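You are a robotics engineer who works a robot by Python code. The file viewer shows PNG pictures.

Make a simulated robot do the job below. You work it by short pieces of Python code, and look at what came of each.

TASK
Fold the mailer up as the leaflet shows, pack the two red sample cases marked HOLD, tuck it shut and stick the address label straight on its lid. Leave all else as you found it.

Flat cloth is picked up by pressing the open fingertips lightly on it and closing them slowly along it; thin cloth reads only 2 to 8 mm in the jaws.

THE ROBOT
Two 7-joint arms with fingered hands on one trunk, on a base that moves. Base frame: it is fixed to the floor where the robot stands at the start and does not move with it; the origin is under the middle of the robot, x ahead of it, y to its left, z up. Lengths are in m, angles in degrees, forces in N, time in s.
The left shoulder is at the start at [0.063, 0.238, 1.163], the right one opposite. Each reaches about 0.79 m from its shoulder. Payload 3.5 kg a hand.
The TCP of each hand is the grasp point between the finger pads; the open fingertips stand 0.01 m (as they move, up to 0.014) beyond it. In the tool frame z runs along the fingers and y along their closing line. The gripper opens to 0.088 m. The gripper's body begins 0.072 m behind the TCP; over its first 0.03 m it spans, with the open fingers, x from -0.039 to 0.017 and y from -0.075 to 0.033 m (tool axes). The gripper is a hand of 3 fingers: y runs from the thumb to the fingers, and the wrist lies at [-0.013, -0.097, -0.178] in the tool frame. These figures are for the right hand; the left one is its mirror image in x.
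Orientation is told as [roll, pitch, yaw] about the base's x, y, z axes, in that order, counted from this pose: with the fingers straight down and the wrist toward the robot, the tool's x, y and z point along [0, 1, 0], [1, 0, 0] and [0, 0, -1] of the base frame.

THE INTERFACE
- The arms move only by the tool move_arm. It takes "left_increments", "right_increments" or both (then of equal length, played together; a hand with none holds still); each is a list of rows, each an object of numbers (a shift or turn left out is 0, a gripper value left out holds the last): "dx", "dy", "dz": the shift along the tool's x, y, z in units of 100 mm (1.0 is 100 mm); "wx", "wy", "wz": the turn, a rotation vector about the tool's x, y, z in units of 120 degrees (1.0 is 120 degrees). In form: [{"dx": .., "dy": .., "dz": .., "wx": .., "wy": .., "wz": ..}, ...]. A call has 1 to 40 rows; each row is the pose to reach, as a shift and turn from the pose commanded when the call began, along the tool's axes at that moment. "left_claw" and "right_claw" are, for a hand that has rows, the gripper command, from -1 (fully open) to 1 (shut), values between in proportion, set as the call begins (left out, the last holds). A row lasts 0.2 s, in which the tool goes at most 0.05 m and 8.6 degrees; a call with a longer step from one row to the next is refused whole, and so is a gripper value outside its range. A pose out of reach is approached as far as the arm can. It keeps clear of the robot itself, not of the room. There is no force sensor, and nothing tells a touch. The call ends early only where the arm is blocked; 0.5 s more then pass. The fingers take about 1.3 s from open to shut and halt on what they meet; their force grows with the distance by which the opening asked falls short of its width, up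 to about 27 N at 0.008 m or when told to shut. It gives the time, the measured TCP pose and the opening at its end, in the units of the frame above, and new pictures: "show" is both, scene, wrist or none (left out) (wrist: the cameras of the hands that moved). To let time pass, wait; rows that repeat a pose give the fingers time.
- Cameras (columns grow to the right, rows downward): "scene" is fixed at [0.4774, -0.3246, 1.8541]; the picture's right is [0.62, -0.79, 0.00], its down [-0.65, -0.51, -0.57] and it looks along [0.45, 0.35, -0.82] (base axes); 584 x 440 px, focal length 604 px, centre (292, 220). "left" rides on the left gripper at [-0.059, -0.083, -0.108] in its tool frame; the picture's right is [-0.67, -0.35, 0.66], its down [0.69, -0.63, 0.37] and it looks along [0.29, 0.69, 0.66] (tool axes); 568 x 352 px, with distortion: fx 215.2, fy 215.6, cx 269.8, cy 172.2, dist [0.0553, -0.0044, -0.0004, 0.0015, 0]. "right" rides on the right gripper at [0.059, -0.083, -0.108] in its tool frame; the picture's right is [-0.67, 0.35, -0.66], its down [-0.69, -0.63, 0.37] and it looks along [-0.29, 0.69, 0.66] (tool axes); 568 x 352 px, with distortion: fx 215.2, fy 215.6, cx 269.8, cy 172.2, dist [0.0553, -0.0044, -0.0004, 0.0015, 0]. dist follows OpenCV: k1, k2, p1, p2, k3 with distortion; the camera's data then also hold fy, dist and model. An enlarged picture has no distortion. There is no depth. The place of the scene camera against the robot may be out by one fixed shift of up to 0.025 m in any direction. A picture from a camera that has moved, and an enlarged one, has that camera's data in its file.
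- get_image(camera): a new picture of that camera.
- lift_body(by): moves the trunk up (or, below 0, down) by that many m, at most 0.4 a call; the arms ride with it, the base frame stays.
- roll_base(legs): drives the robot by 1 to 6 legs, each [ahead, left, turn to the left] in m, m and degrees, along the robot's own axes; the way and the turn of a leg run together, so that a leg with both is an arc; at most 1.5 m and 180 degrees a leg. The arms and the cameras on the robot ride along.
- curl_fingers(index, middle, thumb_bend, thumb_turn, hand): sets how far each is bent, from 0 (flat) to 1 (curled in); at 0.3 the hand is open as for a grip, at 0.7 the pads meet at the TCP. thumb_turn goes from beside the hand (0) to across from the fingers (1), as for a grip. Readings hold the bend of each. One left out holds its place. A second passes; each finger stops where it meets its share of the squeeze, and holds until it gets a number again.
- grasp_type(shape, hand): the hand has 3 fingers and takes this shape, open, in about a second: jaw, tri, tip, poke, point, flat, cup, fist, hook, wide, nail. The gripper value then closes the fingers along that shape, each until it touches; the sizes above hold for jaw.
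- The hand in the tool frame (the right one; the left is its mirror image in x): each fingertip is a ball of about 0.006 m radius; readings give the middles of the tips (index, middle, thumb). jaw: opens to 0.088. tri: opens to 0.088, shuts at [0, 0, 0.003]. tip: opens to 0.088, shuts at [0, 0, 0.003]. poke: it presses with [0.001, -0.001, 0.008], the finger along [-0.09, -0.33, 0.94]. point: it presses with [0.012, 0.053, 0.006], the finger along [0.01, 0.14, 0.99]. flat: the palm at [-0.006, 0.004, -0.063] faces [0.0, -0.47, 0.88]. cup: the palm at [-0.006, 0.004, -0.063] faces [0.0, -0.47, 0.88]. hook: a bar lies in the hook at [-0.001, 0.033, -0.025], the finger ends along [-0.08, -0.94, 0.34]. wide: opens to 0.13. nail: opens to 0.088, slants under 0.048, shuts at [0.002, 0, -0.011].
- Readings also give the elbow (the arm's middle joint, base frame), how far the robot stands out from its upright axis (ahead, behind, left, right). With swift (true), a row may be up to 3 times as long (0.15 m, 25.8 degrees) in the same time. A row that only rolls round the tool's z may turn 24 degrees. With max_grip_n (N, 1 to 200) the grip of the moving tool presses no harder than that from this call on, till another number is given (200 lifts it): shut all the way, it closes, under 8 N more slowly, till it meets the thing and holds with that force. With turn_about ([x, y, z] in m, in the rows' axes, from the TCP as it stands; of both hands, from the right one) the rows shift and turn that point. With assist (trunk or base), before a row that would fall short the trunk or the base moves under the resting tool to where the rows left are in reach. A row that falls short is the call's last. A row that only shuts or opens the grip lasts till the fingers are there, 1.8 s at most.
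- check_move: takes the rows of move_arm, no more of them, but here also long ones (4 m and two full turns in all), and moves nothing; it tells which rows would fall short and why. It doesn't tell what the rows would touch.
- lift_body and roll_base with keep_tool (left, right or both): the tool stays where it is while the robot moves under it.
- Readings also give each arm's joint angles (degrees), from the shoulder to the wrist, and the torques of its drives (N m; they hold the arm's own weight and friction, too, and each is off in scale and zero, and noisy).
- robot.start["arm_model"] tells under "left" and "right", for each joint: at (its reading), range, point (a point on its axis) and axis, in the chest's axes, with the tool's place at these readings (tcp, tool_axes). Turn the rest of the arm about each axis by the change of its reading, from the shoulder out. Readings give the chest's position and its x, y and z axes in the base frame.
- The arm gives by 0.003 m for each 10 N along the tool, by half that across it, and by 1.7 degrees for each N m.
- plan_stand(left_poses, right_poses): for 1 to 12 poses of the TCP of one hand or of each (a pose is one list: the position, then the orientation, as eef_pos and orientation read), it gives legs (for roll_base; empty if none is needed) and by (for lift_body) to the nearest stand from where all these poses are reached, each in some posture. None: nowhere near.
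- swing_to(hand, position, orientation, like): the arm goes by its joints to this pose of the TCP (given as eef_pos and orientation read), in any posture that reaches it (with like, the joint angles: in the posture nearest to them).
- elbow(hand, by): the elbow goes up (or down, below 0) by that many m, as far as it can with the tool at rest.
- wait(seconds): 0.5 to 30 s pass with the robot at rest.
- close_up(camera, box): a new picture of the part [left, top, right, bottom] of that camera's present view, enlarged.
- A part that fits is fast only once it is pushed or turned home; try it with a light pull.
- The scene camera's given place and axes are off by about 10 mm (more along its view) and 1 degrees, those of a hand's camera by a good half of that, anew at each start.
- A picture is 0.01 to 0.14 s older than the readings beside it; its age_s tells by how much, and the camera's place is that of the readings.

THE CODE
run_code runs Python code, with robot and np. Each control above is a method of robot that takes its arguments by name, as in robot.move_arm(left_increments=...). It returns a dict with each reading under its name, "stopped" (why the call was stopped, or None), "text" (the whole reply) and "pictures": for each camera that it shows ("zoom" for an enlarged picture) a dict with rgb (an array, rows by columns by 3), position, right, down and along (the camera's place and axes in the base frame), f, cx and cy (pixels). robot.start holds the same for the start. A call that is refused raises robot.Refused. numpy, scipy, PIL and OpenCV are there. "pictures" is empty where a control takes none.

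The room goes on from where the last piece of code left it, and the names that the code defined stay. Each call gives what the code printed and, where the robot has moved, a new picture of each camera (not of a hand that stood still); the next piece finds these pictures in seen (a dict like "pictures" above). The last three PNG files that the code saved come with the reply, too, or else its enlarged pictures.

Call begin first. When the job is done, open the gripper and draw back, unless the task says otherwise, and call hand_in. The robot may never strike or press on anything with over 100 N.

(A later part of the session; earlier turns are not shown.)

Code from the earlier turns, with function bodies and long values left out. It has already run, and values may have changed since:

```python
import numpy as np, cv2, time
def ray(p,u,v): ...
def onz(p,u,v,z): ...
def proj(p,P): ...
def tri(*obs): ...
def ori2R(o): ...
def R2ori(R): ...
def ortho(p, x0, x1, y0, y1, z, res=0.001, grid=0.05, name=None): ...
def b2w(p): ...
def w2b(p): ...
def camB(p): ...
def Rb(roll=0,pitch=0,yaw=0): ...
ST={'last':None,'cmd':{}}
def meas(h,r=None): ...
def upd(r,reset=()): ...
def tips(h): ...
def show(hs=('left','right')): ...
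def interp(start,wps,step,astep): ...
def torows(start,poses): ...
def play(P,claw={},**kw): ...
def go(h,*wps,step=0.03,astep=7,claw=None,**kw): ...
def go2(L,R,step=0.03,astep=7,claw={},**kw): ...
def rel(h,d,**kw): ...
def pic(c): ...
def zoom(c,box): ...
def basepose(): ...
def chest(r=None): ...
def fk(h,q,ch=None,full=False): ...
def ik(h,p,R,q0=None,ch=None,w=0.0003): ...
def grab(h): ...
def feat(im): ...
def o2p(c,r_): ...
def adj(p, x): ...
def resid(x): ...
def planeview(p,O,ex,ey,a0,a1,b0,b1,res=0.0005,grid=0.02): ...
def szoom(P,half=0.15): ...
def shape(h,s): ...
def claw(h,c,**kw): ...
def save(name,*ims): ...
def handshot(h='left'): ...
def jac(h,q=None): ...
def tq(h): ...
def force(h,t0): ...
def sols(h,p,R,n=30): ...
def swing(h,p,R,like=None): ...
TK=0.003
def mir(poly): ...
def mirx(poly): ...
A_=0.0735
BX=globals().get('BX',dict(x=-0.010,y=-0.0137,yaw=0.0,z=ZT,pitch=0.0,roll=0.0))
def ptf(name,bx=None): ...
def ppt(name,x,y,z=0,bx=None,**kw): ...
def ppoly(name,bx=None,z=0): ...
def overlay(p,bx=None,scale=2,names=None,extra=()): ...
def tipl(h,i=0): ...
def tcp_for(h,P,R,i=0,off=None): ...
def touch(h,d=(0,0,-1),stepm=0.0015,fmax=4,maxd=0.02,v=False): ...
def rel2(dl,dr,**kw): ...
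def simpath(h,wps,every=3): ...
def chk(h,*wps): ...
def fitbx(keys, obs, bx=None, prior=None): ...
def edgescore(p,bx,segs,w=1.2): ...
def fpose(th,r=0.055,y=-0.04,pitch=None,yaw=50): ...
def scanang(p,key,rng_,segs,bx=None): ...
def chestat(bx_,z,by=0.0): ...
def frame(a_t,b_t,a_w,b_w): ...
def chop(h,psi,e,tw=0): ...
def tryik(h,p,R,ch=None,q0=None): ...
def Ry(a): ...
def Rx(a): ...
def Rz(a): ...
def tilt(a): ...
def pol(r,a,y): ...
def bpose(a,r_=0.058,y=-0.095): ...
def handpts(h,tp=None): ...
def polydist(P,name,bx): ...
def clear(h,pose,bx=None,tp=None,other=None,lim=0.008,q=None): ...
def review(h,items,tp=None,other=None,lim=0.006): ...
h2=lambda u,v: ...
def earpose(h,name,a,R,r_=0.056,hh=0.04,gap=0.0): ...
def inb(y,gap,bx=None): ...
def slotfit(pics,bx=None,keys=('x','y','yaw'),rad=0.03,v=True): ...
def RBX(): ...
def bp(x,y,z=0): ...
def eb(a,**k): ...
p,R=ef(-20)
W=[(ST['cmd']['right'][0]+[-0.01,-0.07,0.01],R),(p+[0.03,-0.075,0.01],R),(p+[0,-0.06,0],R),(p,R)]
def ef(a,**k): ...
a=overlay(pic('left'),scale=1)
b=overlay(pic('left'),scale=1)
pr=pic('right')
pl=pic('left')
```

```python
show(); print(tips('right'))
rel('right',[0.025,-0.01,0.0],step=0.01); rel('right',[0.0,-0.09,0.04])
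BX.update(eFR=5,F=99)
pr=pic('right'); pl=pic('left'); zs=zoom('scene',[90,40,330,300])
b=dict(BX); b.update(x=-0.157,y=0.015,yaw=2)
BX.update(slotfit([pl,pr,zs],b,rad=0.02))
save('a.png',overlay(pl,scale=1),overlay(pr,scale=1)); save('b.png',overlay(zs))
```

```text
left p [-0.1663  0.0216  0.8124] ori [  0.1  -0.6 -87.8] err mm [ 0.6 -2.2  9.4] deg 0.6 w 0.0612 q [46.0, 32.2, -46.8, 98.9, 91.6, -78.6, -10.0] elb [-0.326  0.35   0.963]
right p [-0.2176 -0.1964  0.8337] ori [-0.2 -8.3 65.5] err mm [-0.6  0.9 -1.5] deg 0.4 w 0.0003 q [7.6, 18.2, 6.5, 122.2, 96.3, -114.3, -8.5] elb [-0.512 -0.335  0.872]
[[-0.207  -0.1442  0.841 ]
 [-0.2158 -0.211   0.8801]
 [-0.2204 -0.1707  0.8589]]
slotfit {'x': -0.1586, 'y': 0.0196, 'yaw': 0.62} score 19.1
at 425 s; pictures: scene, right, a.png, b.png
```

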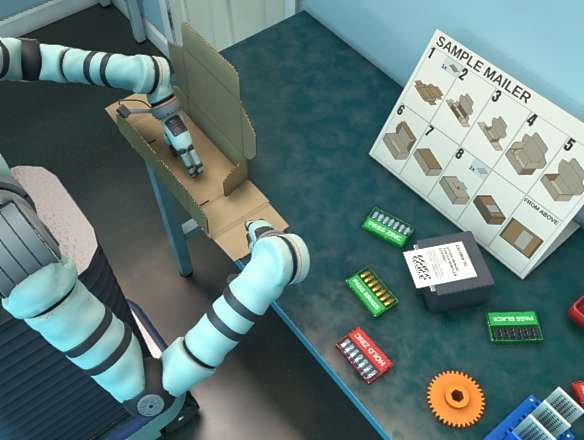

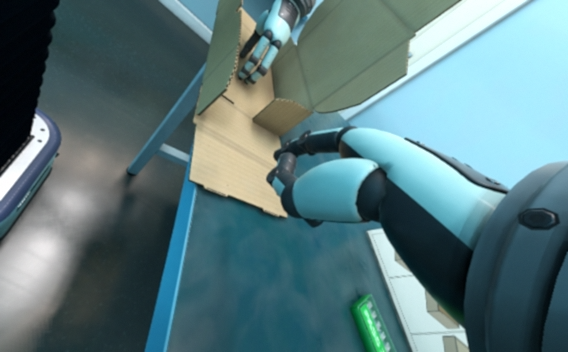

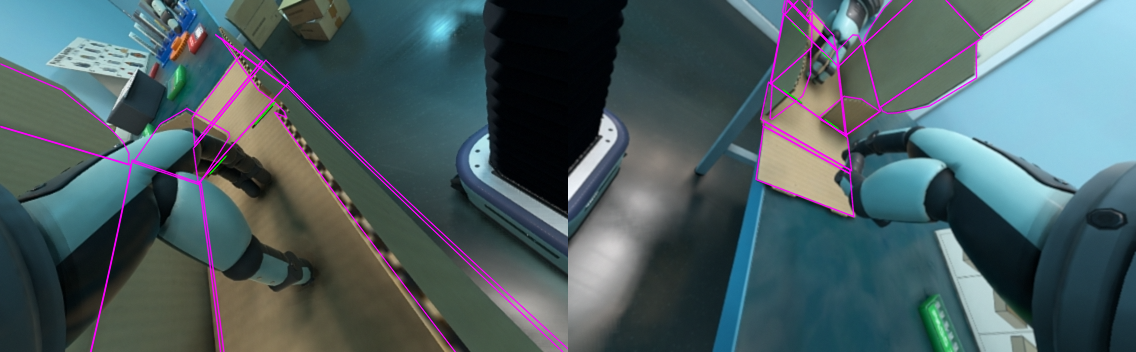

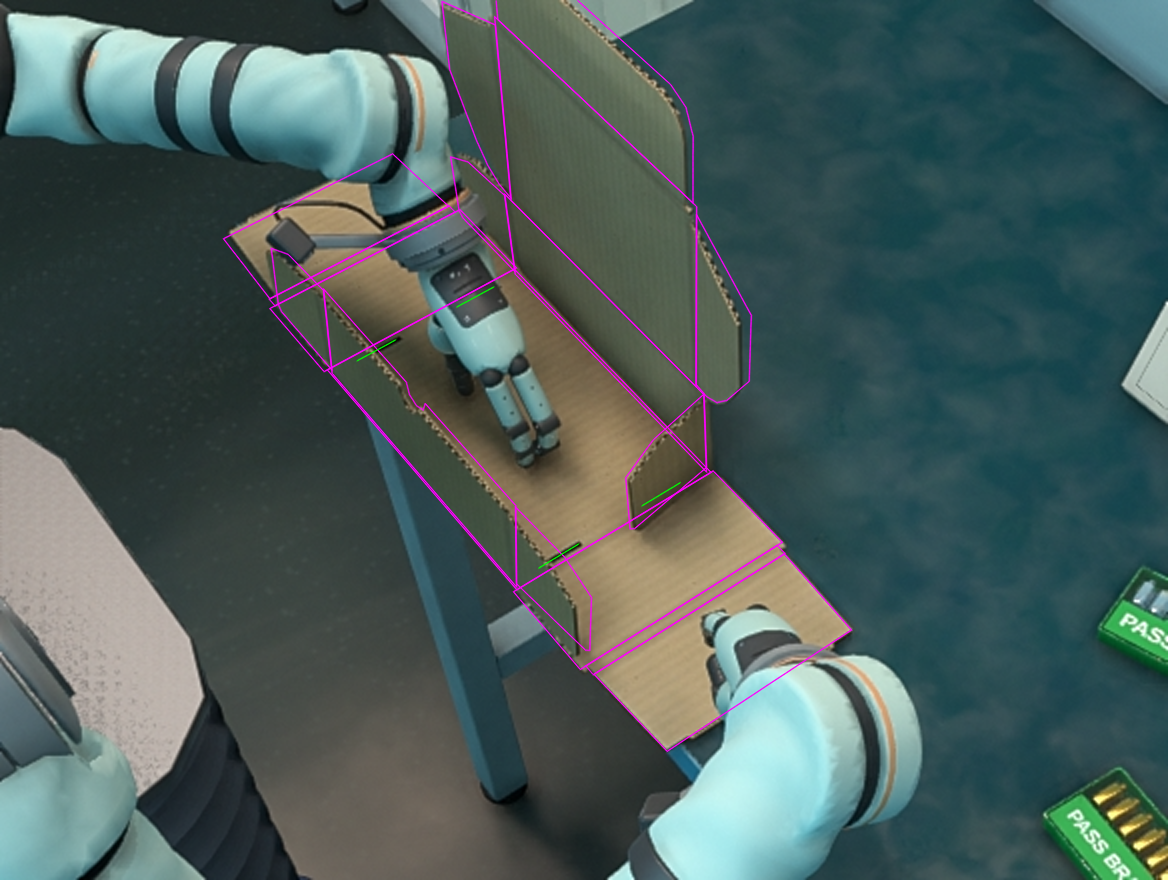

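```python
BX.update(eFR=0,F=98,B=88,lid=0)
def fo(th,r_=0.056,y=-0.075):
    R=Rb(0,-5,88); R=Ry(np.interp(th,[40,110],[-12,8]))@R
    P=ppt('F',-A_-r_,y,0.006,F=th); return tcp_for('right',P,R),R
p,R=fo(112)
W=[(p+[0.0,-0.10,0.055],R),(p+[0.0,0,0.055],R),(p,R)]
review('right',[(w,) for w in W]+[(fo(a),{'F':a}) for a in(98,80,60,45)])
```

```text
[28, 38, -4, 107, 130, -125, -2]  {}
 [34, 27, -13, 109, 118, -122, 6]  {}
 [28, 22, -12, 105, 110, -120, -4]  {}
{'F': 98} [25, 22, -12, 110, 108, -120, -4]  {'index>F': -1, 'indextip>F': -1, 'thumb>F': 6, 'thumbtip>F': -3, 'thumb>eFR': 0, 'thumbtip>eFR': -1}
{'F': 80} [21, 21, -11, 118, 103, -119, -6]  {'index>F': 3, 'indextip>F': 0, 'thumbtip>F': 1, 'thumb>eFR': 3, 'thumbtip>eFR': 2}
{'F': 60} [14, 19, -10, 125, 97, -118, -10]  {'indextip>F': 0, 'thumbtip>F': 6}
{'F': 45} [9, 16, -10, 129, 92, -116, -16]  {'indextip>F': 0}
at 425 s; pictures: none, as the robot has not moved
```

```python
go('right',*W[:2],step=0.02); go('right',W[2],step=0.015)
go('right',*[fo(a) for a in range(106,54,-4)],step=0.006); show(['right'])
BX['F']=56; a=overlay(pic('left'),scale=1)
go('right',*[fo(a) for a in range(62,111,8)],step=0.012)
BX['F']=88
pl=pic('left'); zs=zoom('scene',[90,40,330,300]); save('a.png',a,overlay(pl,scale=1)); save('b.png',overlay(zs))
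```

```text
right p [-0.2439 -0.11    0.8487] ori [-6.9 -5.3 88.4] err mm [ 0.  -0.9 -0.1] deg 0.2 w 0.0806 q [13.5, 18.9, -10.4, 126.3, 96.5, -117.4, -10.9] elb [-0.482 -0.327  0.873]
at 435 s; pictures: scene, right, a.png, b.png
```

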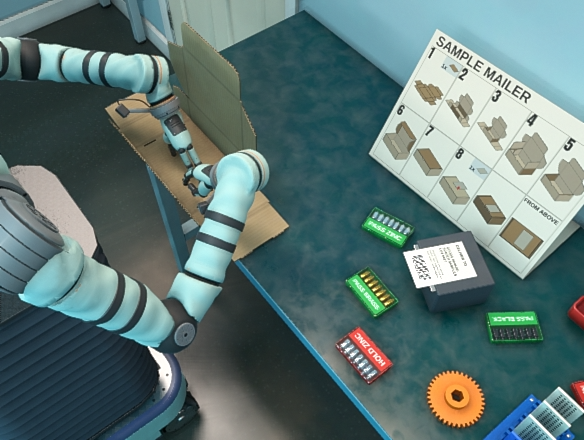

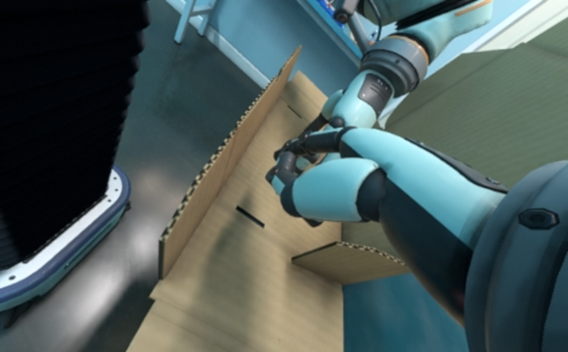

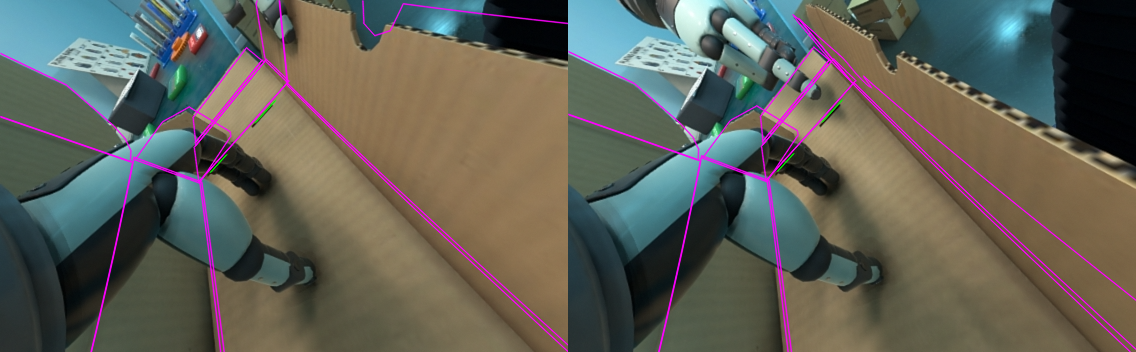

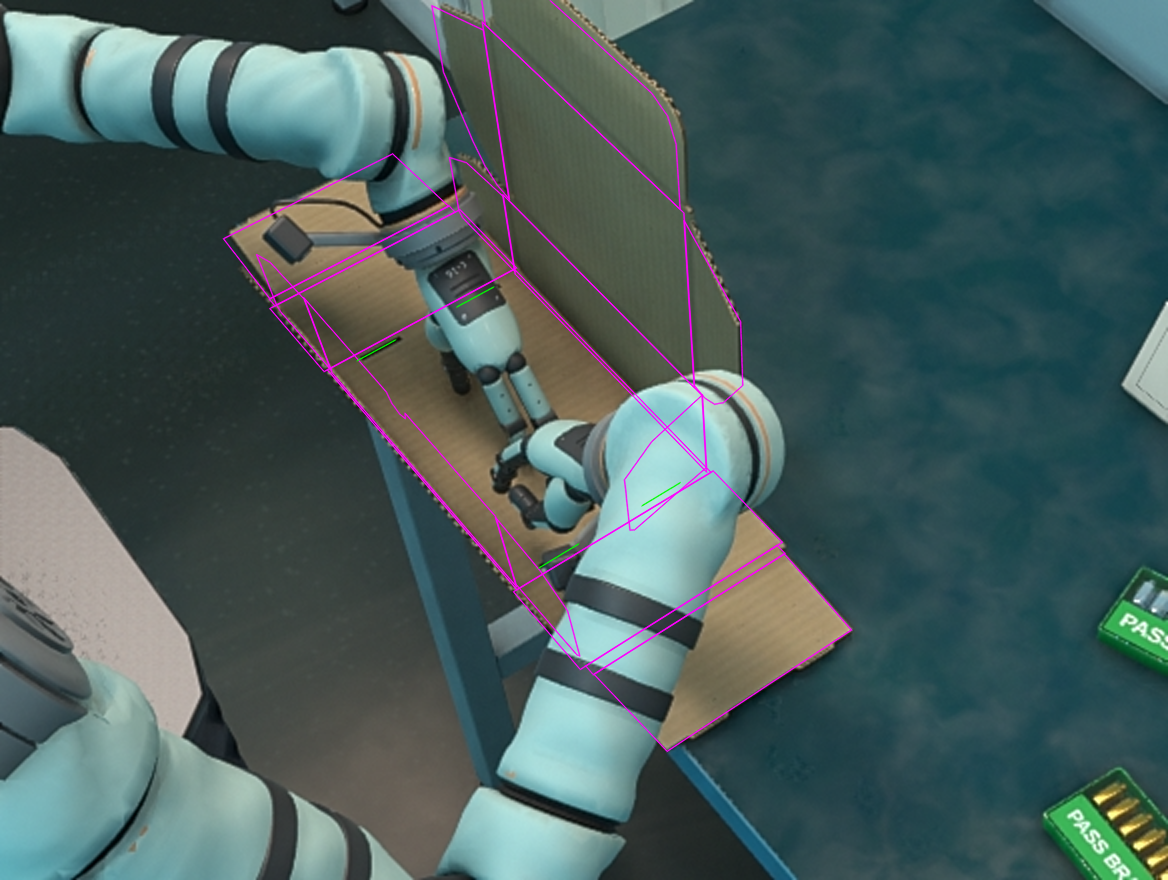

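```python
BX.update(fitbx(['F'],[(pl,'F',(-0.136,0),(320,72)),(pl,'F',(-0.147,0.011),(330,62))]))
def fi(th,r_=0.056,y=-0.075):
    R=Rb(0,-15,62)
    P=ppt('F',-A_-r_,y,-TK-0.006,F=th); return tcp_for('right',P,R),R
p,R=fi(66); c=ST['cmd']['right']
W=[(c[0]+[0,0,0.05],c[1]),(p+[0,0,0.055],R),(p,R)]
review('right',[(w,) for w in W]+[(fi(a),{'F':a}) for a in(80,100,120)]); print(chk('right',*W))
go('right',*W[:2],step=0.02); go('right',W[2],step=0.015)
go('right',*[fi(a) for a in range(72,121,4)],step=0.006); show(['right'])
BX['F']=118; a=overlay(pic('left'),scale=1)
go('right',*[fi(a) for a in range(112,65,-9)],step=0.012)
BX['F']=86
pl=pic('left'); save('a.png',a,overlay(pl,scale=1))
```

```text
{'F': 78.9136} res [ -3.1  -4.3  -9.5 -10.7]
 [33, 28, -14, 109, 117, -120, 4]  {}
 [2, 14, -6, 141, 84, -108, 6]  {}
 [-5, 10, -7, 134, 78, -100, -11]  {}
{'F': 80} [-2, 10, -6, 133, 79, -101, -9]  {'index>F': -4, 'indextip>F': -4, 'middle>F': 0, 'middle>eFR': 0, 'middletip>eFR': 4}
{'F': 100} [2, 10, -6, 130, 79, -101, -8]  {'index>F': 2, 'indextip>F': 0, 'middle>F': 5, 'middle>eFR': 5}
{'F': 120} [5, 10, -5, 126, 79, -101, -9]  {'indextip>F': 0}
every row is in reach
right fingertips at the last pose, as now bent (base frame): [[0.903, 0.347, 0.846], [0.871, 0.283, 0.877], [0.879, 0.326, 0.861]]
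right p [-0.2245 -0.1041  0.8368] ori [ -0.1 -15.3  62.3] err mm [-0.3  1.3 -0.8] deg 0.4 w 0.0 q [5.1, 12.9, -6.5, 126.6, 79.4, -98.0, -8.3] elb [-0.53  -0.301  0.857]
at 443 s; pictures: scene, right, a.png
```

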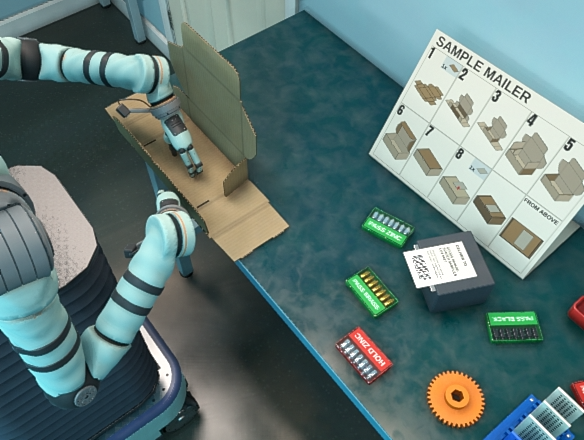

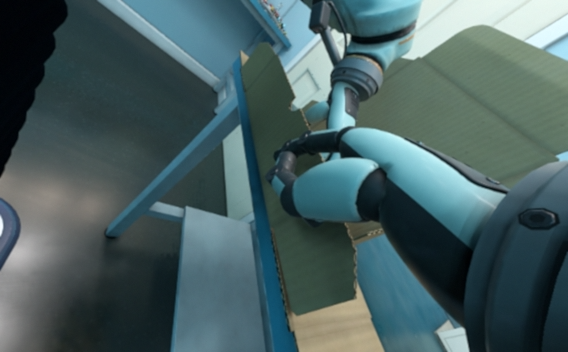

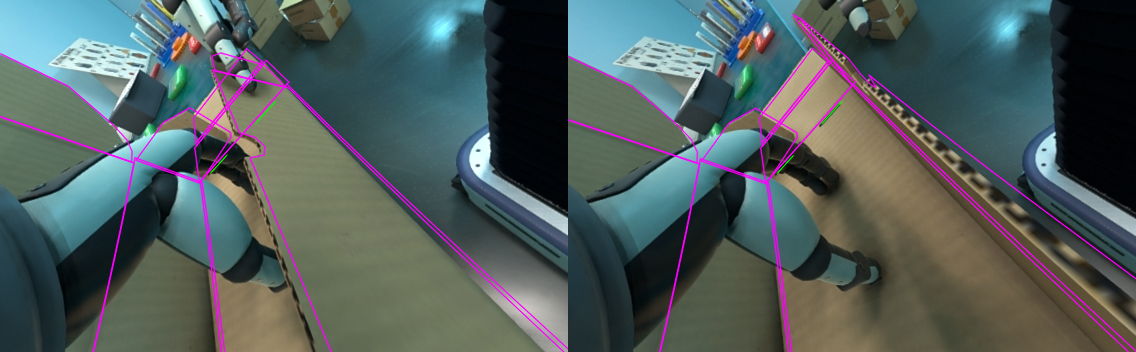

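```python
BX['F']=89
def ef(a): return earpose('right','eFR',a,Rb(0,-5,np.interp(a,[0,115],[62,70])),r_=0.058,hh=np.interp(a,[40,90],[0.0135,0.02]))
p,R=ef(-22)
review('right',[(ef(a),{'eFR':max(0,a)}) for a in(-22,0,30,60,90,118)])
go('right',(p+[-0.005,0,0.02],R),(p,R),step=0.02)
def err(h): return np.linalg.norm(meas(h)[0]-ST['cmd'][h][0])*1000
ims=[]
for seg in (range(-14,25,6),range(28,59,6),range(62,91,4),range(94,119,4)):
    go('right',*[ef(a) for a in seg],step=0.006); print(seg[-1],'err',err('right'))
    BX['eFR']=seg[-1]; ims.append(overlay(pic('left'),scale=1)[:220,100:400])
    if err('right')>4.5: break
else:
    go('right',*[ef(a) for a in range(110,44,-10)],step=0.012); BX['eFR']=78
save('a.png',*ims); pl=pic('left'); save('b.png',overlay(pl,scale=1),overlay(pic('right'),scale=1))
```

```text
{'eFR': 0} [-4, 23, 0, 130, 87, -102, -10]  {}
{'eFR': 0} [0, 24, 1, 126, 88, -103, -10]  {'index>eFR': -3, 'indextip>eFR': -3}
{'eFR': 30} [6, 24, 0, 120, 90, -104, -11]  {'index>eFR': -4, 'indextip>eFR': -4}
{'eFR': 60} [12, 23, -3, 115, 89, -104, -11]  {'index>eFR': -3, 'indextip>eFR': -3}
{'eFR': 90} [16, 21, -6, 113, 88, -105, -9]  {'index>eFR': -3, 'indextip>eFR': -3}
{'eFR': 118} [18, 19, -9, 112, 85, -105, -8]  {'index>eFR': -2, 'indextip>eFR': -2}
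22 err 1.9129431118219913
58 err 0.9145851005370816
90 err 1.2267065689821577
118 err 1.4680679377846366
at 457 s; pictures: scene, right, a.png, b.png
```

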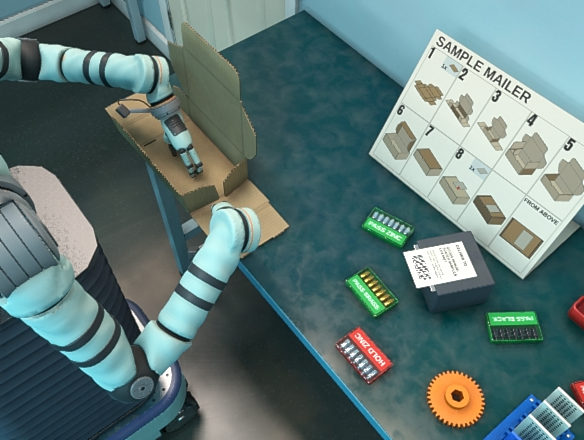

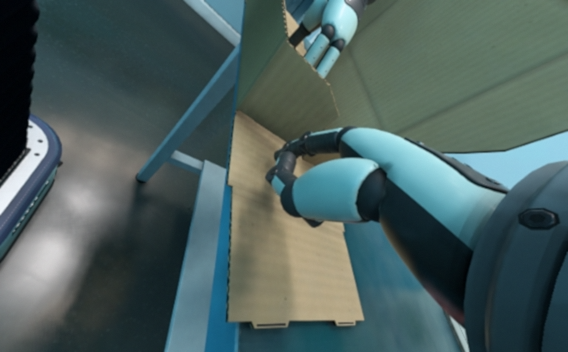

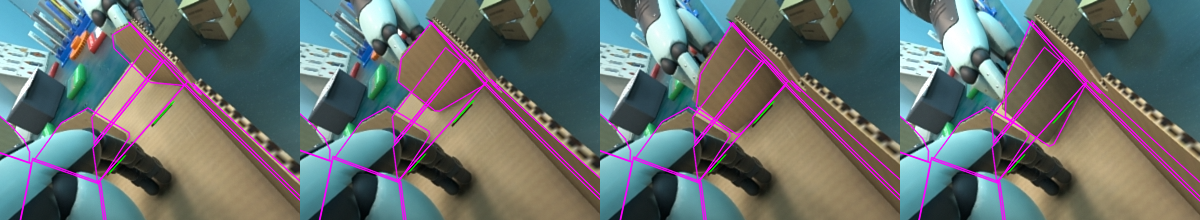

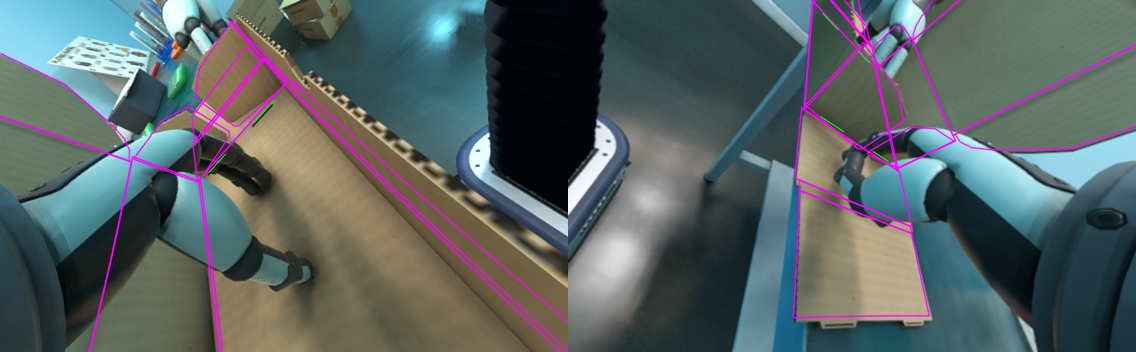

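```python
lib17=r'''
def err(h): return np.linalg.norm(meas(h)[0]-ST['cmd'][h][0])*1000
def earpose(h,name,a,R,r_=0.056,hh=0.04,gap=0.0):
    sx=-1 if name[1]=='F' else 1; sy=1 if name[2]=='L' else -1
    P=ppt(name,sx*(0.074+hh),sy*(0.112+r_),-(TK+0.006+gap),**{name:a}); return tcp_for(h,P,R),R
def hold(h,x=-0.008,y=0.0,depth=0.009,yaw=85):
    s=1 if h=='right' else -1; R=RBX()@Rb(0,0,s*yaw); H=bp(x,y,0.010)
    go(h,(H+[0,0,0.10],R),claw=-0.4)
    go(h,(H+[0,0,0.004],R),step=0.02); rel(h,[0,0,0]); t0=tq(h)
    go(h,(H+[0,0,-depth],R),step=0.004); print('hold',h,tips(h)[:,2],force(h,t0).round(1),'err',err(h))
'''
open('lib.py','a').write(lib17); exec(lib17)
BX.update(eFR=80,F=86)
rel('right',[0.015,-0.06,0.02]); rel('right',[0.02,0,0.09])
rel('left',[0,0,0.015],step=0.005); rel('left',[0,0,0.10]); go('left',([-0.17,0.25,0.94],Rb(0,-8,-80)))
shape('right','jaw'); shape('left','point'); upd(robot.wait(seconds=0.5))
R=RBX()@Rb(0,0,85); review('right',[((bp(-0.008,-0.02,0.11),R),),((bp(-0.008,-0.02,0.01),R),)])
hold('right',y=-0.02)
pr=pic('right'); pl=pic('left'); zs=zoom('scene',[90,40,330,300])
BX.update(slotfit([pl,pr],rad=0.006))
save('a.png',overlay(pl,scale=1),overlay(pr,scale=1))
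def ebl(a): return earpose('left','eBL',a,Rb(0,-10,-np.interp(a,[0,115],[85,80])),r_=0.057,hh=np.interp(a,[40,90],[0.018,0.025]))
def efl(a): return earpose('left','eFL',a,Rb(0,-5,-np.interp(a,[0,115],[62,70])),r_=0.058,hh=np.interp(a,[40,90],[0.0135,0.02]))
review('left',[(ebl(a),{'eBL':max(0,a)}) for a in(-22,0,30,60,90,118)])
review('left',[(efl(a),{'eFL':max(0,a),'eBL':78}) for a in(-22,0,30,60,90,118)])
```

```text
[46, 18, -27, 105, 97, -113, 11]  {}
 [35, 13, -28, 97, 83, -102, -8]  {'indextip>base': 2, 'middletip>base': 1, 'thumbtip>base': 3, 'indextip>bench': 5, 'middletip>bench': 4, 'thumbtip>bench': 6}
hold right [0.8092 0.8085 0.8092] [-6.3 -3.8 26.4] err 8.207140898206012
slotfit {'x': -0.1546, 'y': 0.0179, 'yaw': -0.83} score 15.6
{'eBL': 0} [48, 39, -26, 58, 123, -92, -53]  {}
{'eBL': 0} [44, 42, -26, 65, 124, -91, -51]  {'index>eBL': 0, 'indextip>eBL': 0}
{'eBL': 30} [37, 46, -25, 77, 122, -87, -47]  {'index>eBL': 0, 'indextip>eBL': 0}
{'eBL': 60} [33, 47, -25, 87, 118, -83, -42]  {'index>eBL': -1, 'indextip>eBL': -1}
{'eBL': 90} [31, 47, -26, 93, 113, -79, -36]  {'index>eBL': -1, 'indextip>eBL': -1}
{'eBL': 118} [33, 44, -28, 95, 108, -77, -32]  {'index>eBL': -1, 'indextip>eBL': -1}
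{'eFL': 0, 'eBL': 78} [-2, 57, -13, 127, 88, -65, -13]  {}
{'eFL': 0, 'eBL': 78} [1, 57, -14, 123, 91, -66, -15]  {'index>eFL': -4, 'indextip>eFL': -4}
{'eFL': 30, 'eBL': 78} [9, 55, -16, 118, 95, -69, -17]  {'index>eFL': -4, 'indextip>eFL': -4}
{'eFL': 60, 'eBL': 78} [16, 53, -20, 113, 96, -72, -16]  {'index>eFL': -3, 'indextip>eFL': -3}
{'eFL': 90, 'eBL': 78} [21, 50, -23, 112, 95, -74, -13]  {'index>eFL': -2, 'indextip>eFL': -2}
{'eFL': 118, 'eBL': 78} [24, 47, -26, 113, 92, -75, -10]  {'index>eFL': -1, 'indextip>eFL': -1}
at 473 s; pictures: scene, right, left, a.png
```

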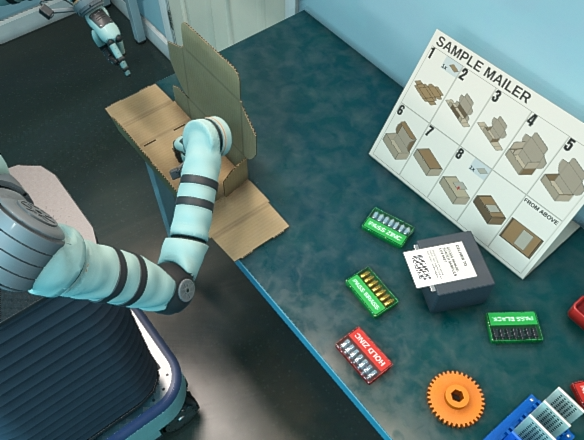

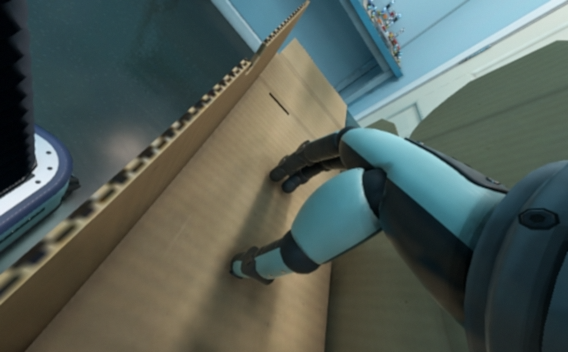

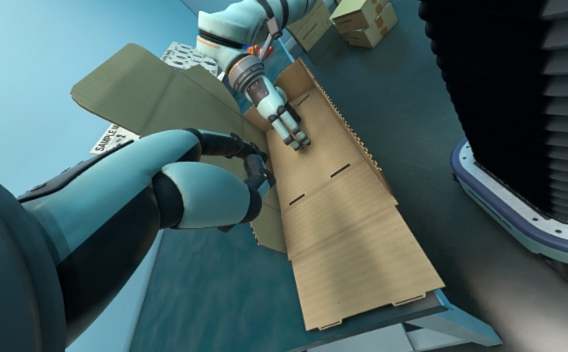

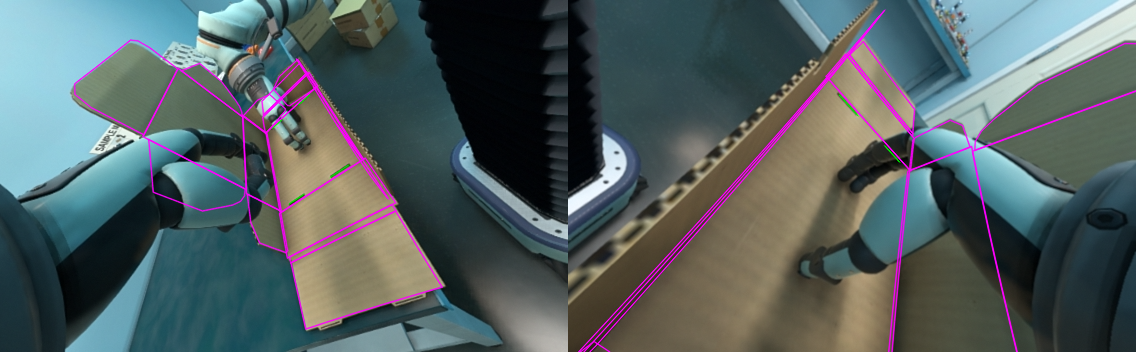

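```python
zs=zoom('scene',[90,60,310,280]); zl=zoom('left',[230,130,470,350])
save('a.png',overlay(zs)); save('b.png',overlay(zl))
```

```text
at 473 s; pictures: a.png, b.png
```

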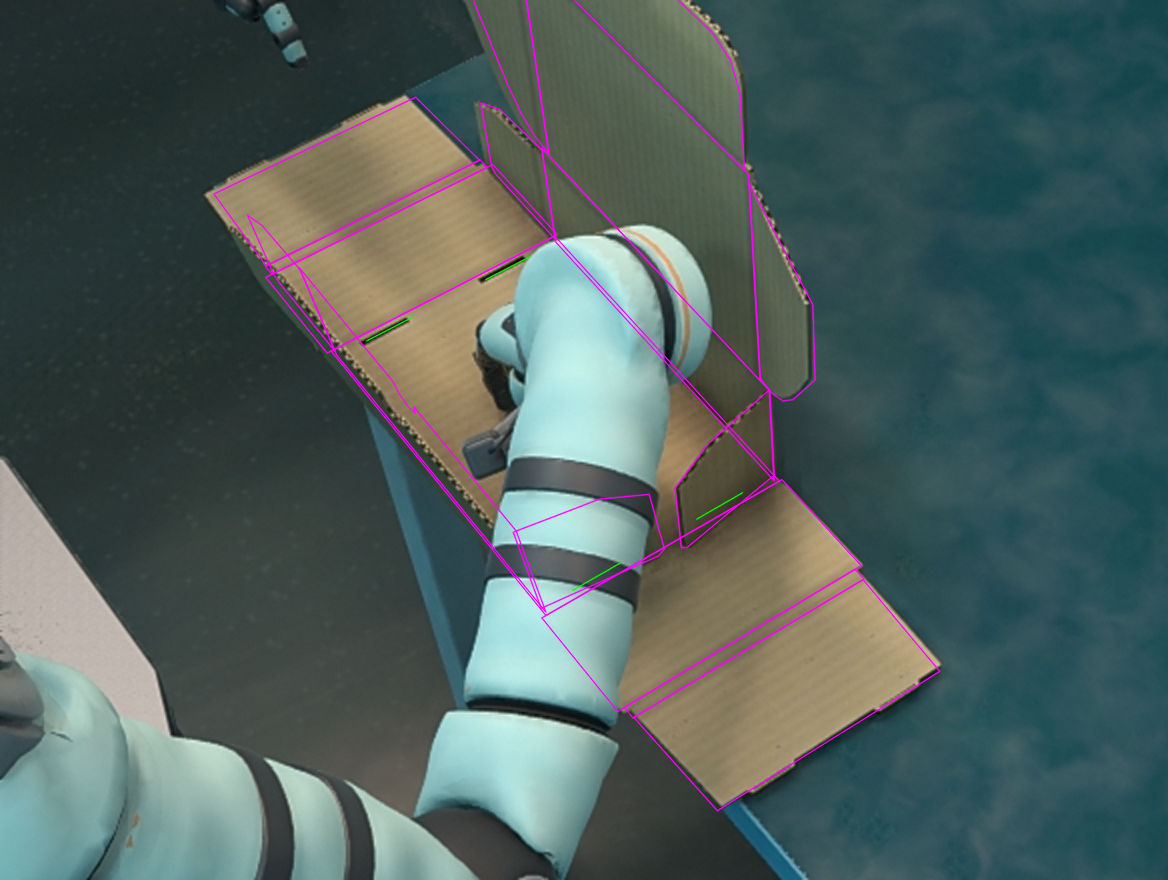

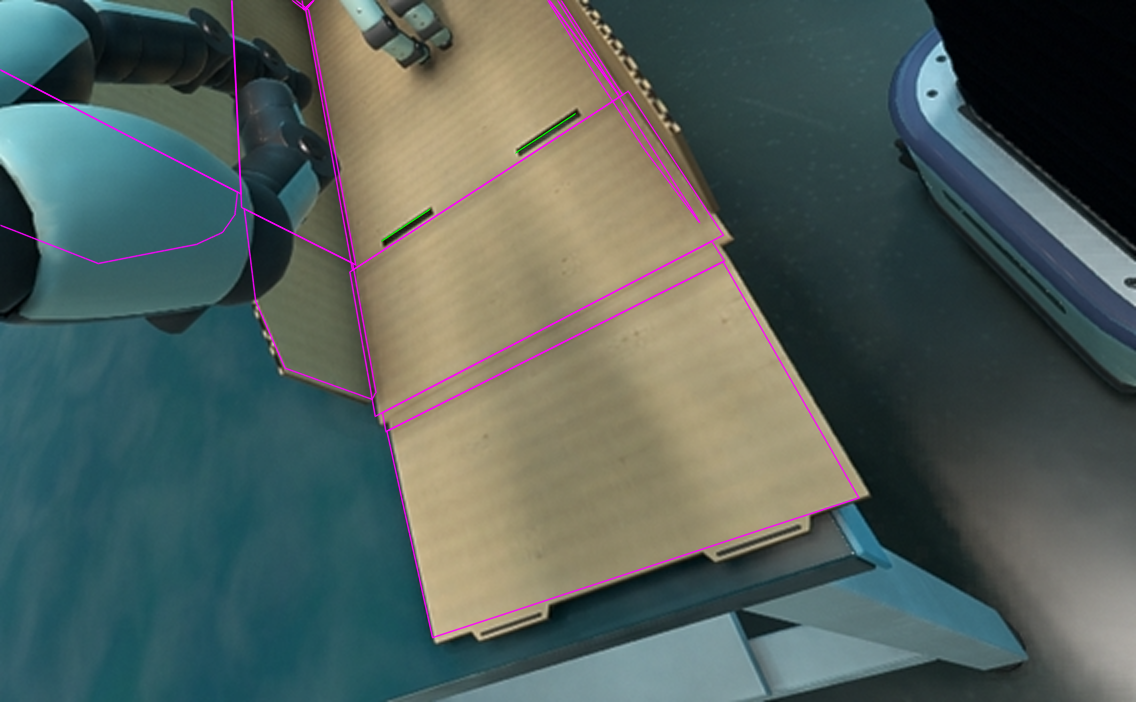

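```python
BX.update(fitbx(['x','y','yaw'],[(zs,'iL',(-0.0685,0.267),h2(205,195)),(zs,'iL',(0.0685,0.267),h2(409,96)),(zs,'iR',(0.0685,-0.267),h2(940,664)),(zs,'iR',(-0.0685,-0.267),h2(720,805)),(zl,'iL',(-0.0685,0.267),h2(870,497)),(zl,'iL',(0.0685,0.267),h2(437,643)),(zl,'base',(0.039,0.1096),h2(407,227)),(zl,'base',(-0.039,0.1096),h2(548,133))]))
BX['F']=82
p,R=ebl(-22)
go('left',(p+[-0.04,0.08,0.07],R),(p+[0,0.06,0.02],R)); go('left',(p,R),step=0.015)
ims=[]
for seg in (range(-14,25,6),range(28,59,6),range(62,91,4),range(94,119,4)):
    go('left',*[ebl(a) for a in seg],step=0.006); print(seg[-1],'err',err('left'))
    BX['eBL']=seg[-1]; ims.append(overlay(pic('right'),scale=1)[:220,180:480])
    if err('left')>5: break
else:
    go('left',*[ebl(a) for a in range(110,44,-10)],step=0.012); BX['eBL']=78
save('a.png',*ims); pl=pic('left'); save('b.png',overlay(pl,scale=1),overlay(pic('right'),scale=1))
```

```text
{'x': -0.1545, 'y': 0.0194, 'yaw': -0.2684} res [ 2.  -0.3  0.4  0.2  0.4  0.7  0.2  0.5  0.5  0.3  1.2  0.1  0.1  0.1 -0.3  0.4]
22 err 1.8931279322895318
58 err 1.478754795171203
90 err 2.0360206397364853
118 err 0.8680302126027599
at 489 s; pictures: scene, right, left, a.png, b.png
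```

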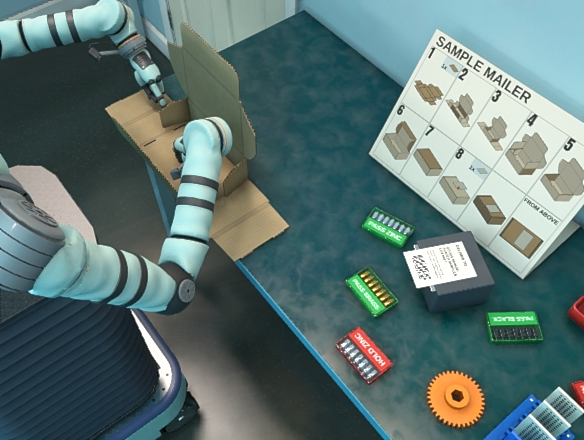

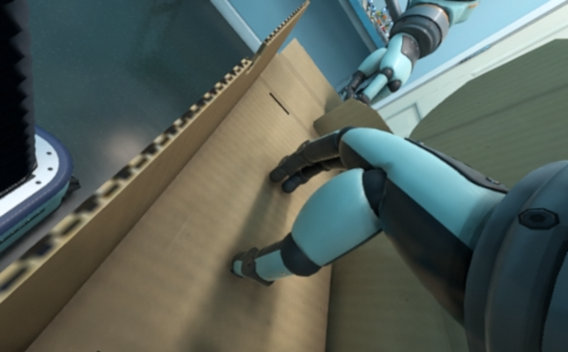

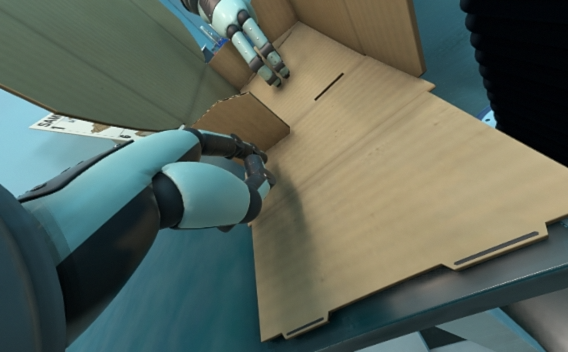

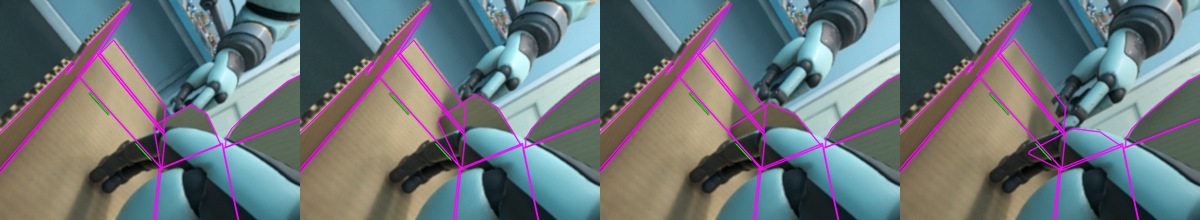

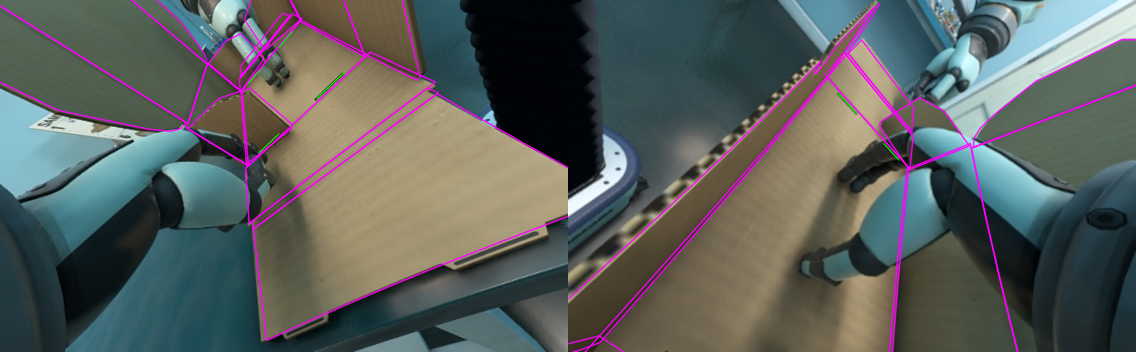

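```python
def efl(a):
    F0=BX['F']; BX['F']=np.interp(a,[0,20,90,118],[82,86,86,84]); o=earpose('left','eFL',a,Rb(0,-5,-np.interp(a,[0,115],[62,70])),r_=0.058,hh=np.interp(a,[40,90],[0.0135,0.02])); BX['F']=F0; return o
p,R=efl(-22)
W=[(ST['cmd']['left'][0]+[-0.01,0.07,0.02],R),(p+[0.03,0.07,0.02],R),(p+[0,0.06,0.01],R),(p,R)]
review('left',[(w,) for w in W]); print(chk('left',*W))
go('left',*W[:3],step=0.02); go('left',W[3],step=0.015)
ims=[]
for seg in (range(-14,25,6),range(28,59,6),range(62,91,4),range(94,119,4)):
    go('left',*[efl(a) for a in seg],step=0.006); print(seg[-1],'err',err('left'))
    BX['eFL']=seg[-1]; ims.append(overlay(pic('right'),scale=1)[:220,150:450])
    if err('left')>5: break
else:
    go('left',*[efl(a) for a in range(110,44,-10)],step=0.012); BX['eFL']=78
save('a.png',*ims); pl=pic('left'); save('b.png',overlay(pl,scale=1),overlay(pic('right'),scale=1))
```

```text
[24, 58, -18, 96, 109, -73, -27]  {}
 [-3, 64, -6, 118, 106, -65, -27]  {}
 [-9, 63, -4, 123, 102, -62, -27]  {}
 [-3, 56, -13, 127, 88, -65, -14]  {}
every row is in reach
left fingertips at the last pose, as now bent (base frame): [[0.963, 0.577, 0.811], [0.967, 0.642, 0.855], [0.953, 0.603, 0.832]]
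22 err 0.6638273323660016
58 err 0.6895398937377739
90 err 1.231347004476526
118 err 1.4599090026934585
at 506 s; pictures: scene, left, a.png, b.png
```

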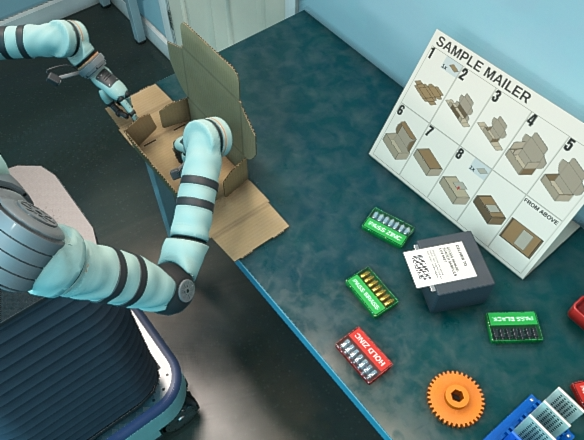

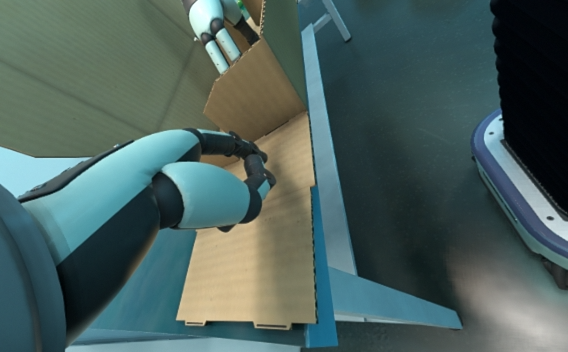

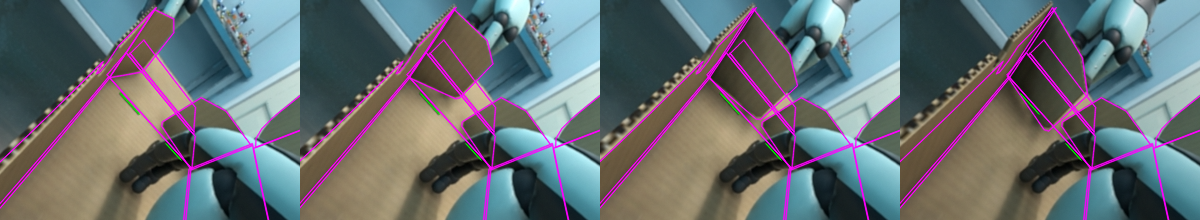

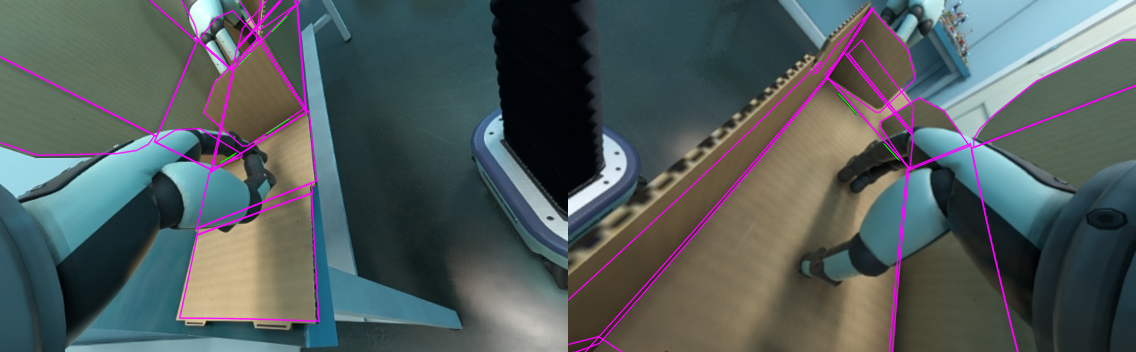

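```python
BX.update(F=80)
rel('left',[0.01,0.06,0.02]); go('left',([-0.2,0.27,0.93],Rb(0,-10,-75)))
R=RBX()@Rb(0,0,90)
rel('right',[0,0,0.017],step=0.005)
go('right',(bp(-0.058,0.0,0.018),R),step=0.01); print(clear('right',ST['cmd']['right']))
rel('right',[-0.018,0,0],step=0.003); rel('right',[0.02,0,0],step=0.01)
go('right',(bp(-0.02,-0.045,0.018),RBX()@Rb(0,0,85)),step=0.015)
pr=pic('right'); pl=pic('left'); zs=zoom('scene',[90,60,310,280])
b=dict(BX); b['x']-=0.012
BX.update(slotfit([pl,pr,zs],b,rad=0.008))
save('a.png',overlay(pl,scale=1),overlay(pr,scale=1)); save('b.png',overlay(zs))
```

```text
{'index>F': 8, 'indextip>F': 6}
slotfit {'x': -0.1644, 'y': 0.0204, 'yaw': 2.02} score 24.1
at 515 s; pictures: scene, right, left, a.png, b.png
```

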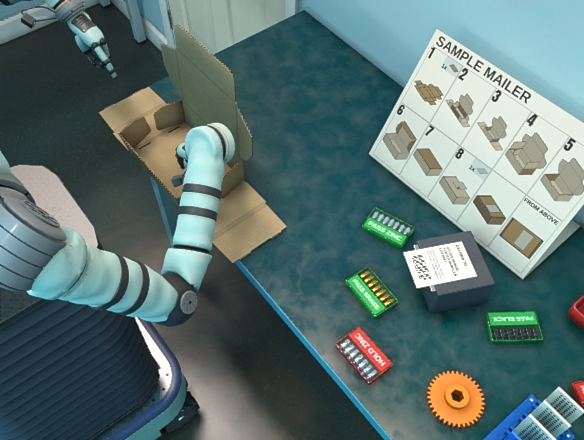

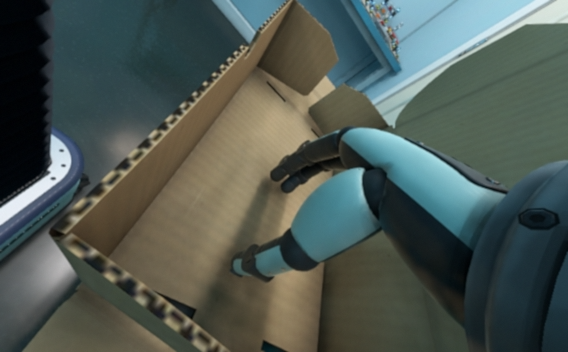

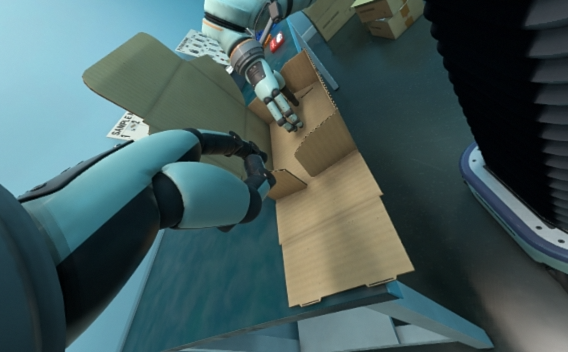

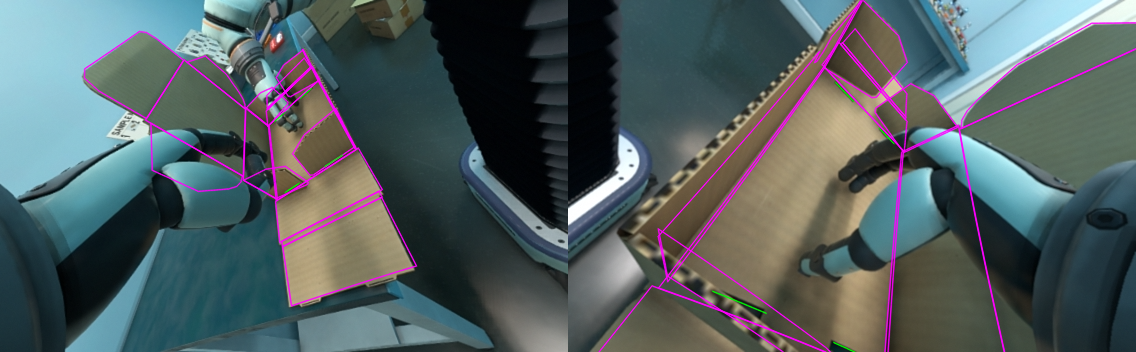

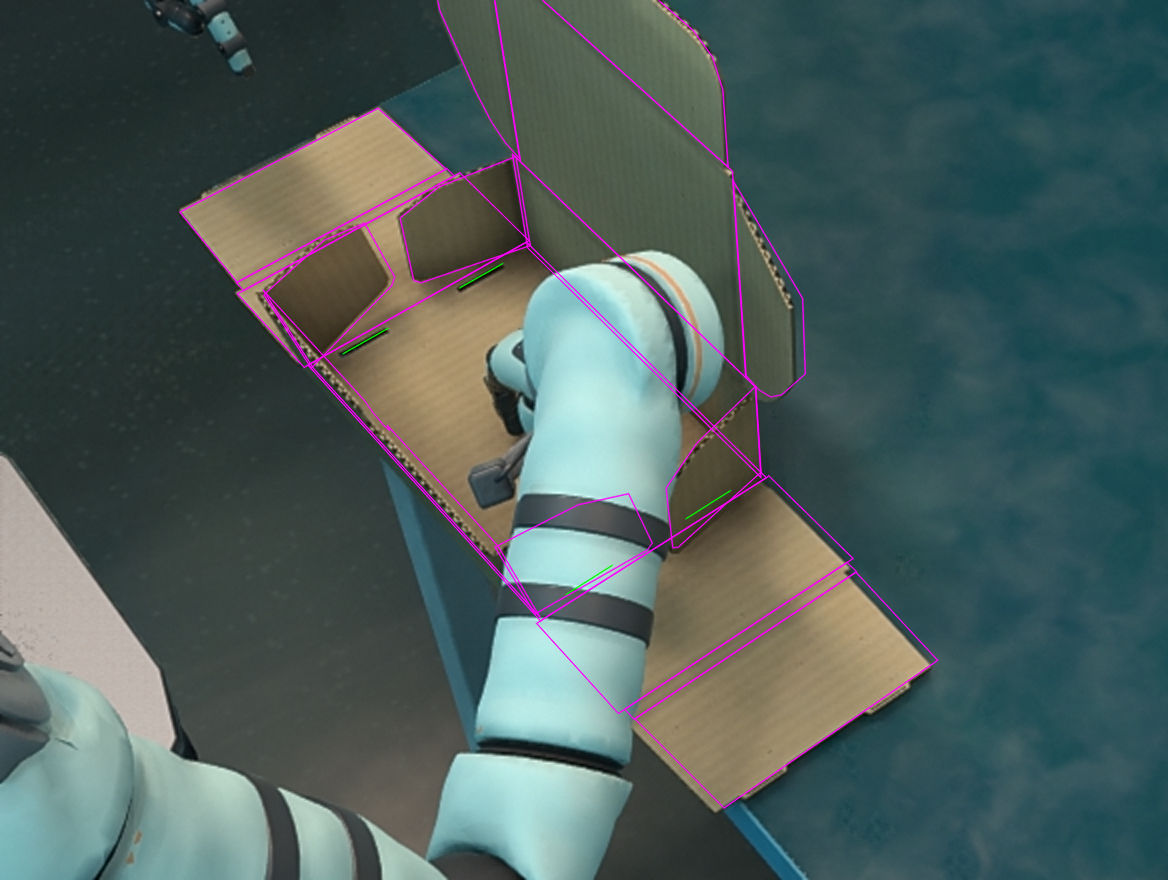

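```python
BX.update(x=-0.1655,yaw=1.6,F=77)
def hold2(h,x=-0.008,y=0.0,depth=0.009,yaw=85):
    s=1 if h=='right' else -1; R=RBX()@Rb(0,0,s*yaw); H=bp(x,y,0.010)
    go(h,(H+[0,0,0.004],R),step=0.015); rel(h,[0,0,0]); t0=tq(h)
    go(h,(H+[0,0,-depth],R),step=0.004); print('hold',h,tips(h)[:,2],force(h,t0).round(1),'err',err(h))
hold2('right',x=-0.004,y=-0.045)
def fl(th,r_=0.058,y=0.07):
    R=Rb(0,-15,-55)
    P=ppt('F',-A_-r_,y,-TK-0.006,F=th); return tcp_for('left',P,R),R
p,R=fl(62)
W=[(p+[0.02,0.08,0.055],R),(p+[0,0,0.03],R),(p,R)]
review('left',[(w,) for w in W]+[(fl(a),{'F':a}) for a in(80,94)]); print(chk('left',*W))
go('left',*W,step=0.02)
go('left',*[fl(a) for a in range(66,96,3)],step=0.005); show(['left'])
BX['F']=92; a=overlay(pic('right'),scale=1); robot.wait(seconds=3)
go('left',*[fl(a) for a in range(90,61,-4)],step=0.006)
BX['F']=84
pr=pic('right'); save('a.png',a,overlay(pr,scale=1))
```

```text
hold right [0.8096 0.8103 0.8094] [-6.3 -4.6 29.6] err 8.806005401584033
 [-8, 59, -2, 140, 88, -60, -3]  {}
 [-8, 5, 0, 142, 81, -109, -4] E0.007 {}
 [-12, 2, -1, 139, 76, -104, -13]  {}
{'F': 80} [-8, 3, 0, 138, 77, -106, -9]  {'index>F': -4, 'indextip>F': -4, 'middle>F': 2, 'middle>eFL': 4}
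{'F': 94} [-5, 4, 0, 136, 77, -106, -8]  {'index>F': 0, 'indextip>F': 0, 'middle>F': 6}
every row is in reach
left fingertips at the last pose, as now bent (base frame): [[0.924, 0.488, 0.848], [0.918, 0.56, 0.881], [0.91, 0.516, 0.864]]
NOTE ['left hand out of reach, approached as far as the arm can: row 11 (row 11: joint 4 at its end (1 is at the shoulder); short by 0.018 m and 0.0 degrees)']
Traceback (most recent call last):
  File "code83", line 14, in <module>
    go('left',*W,step=0.02)
    ~~^^^^^^^^^^^^^^^^^^^^^
RuntimeError: short
at 520 s; pictures: scene, right, left
```

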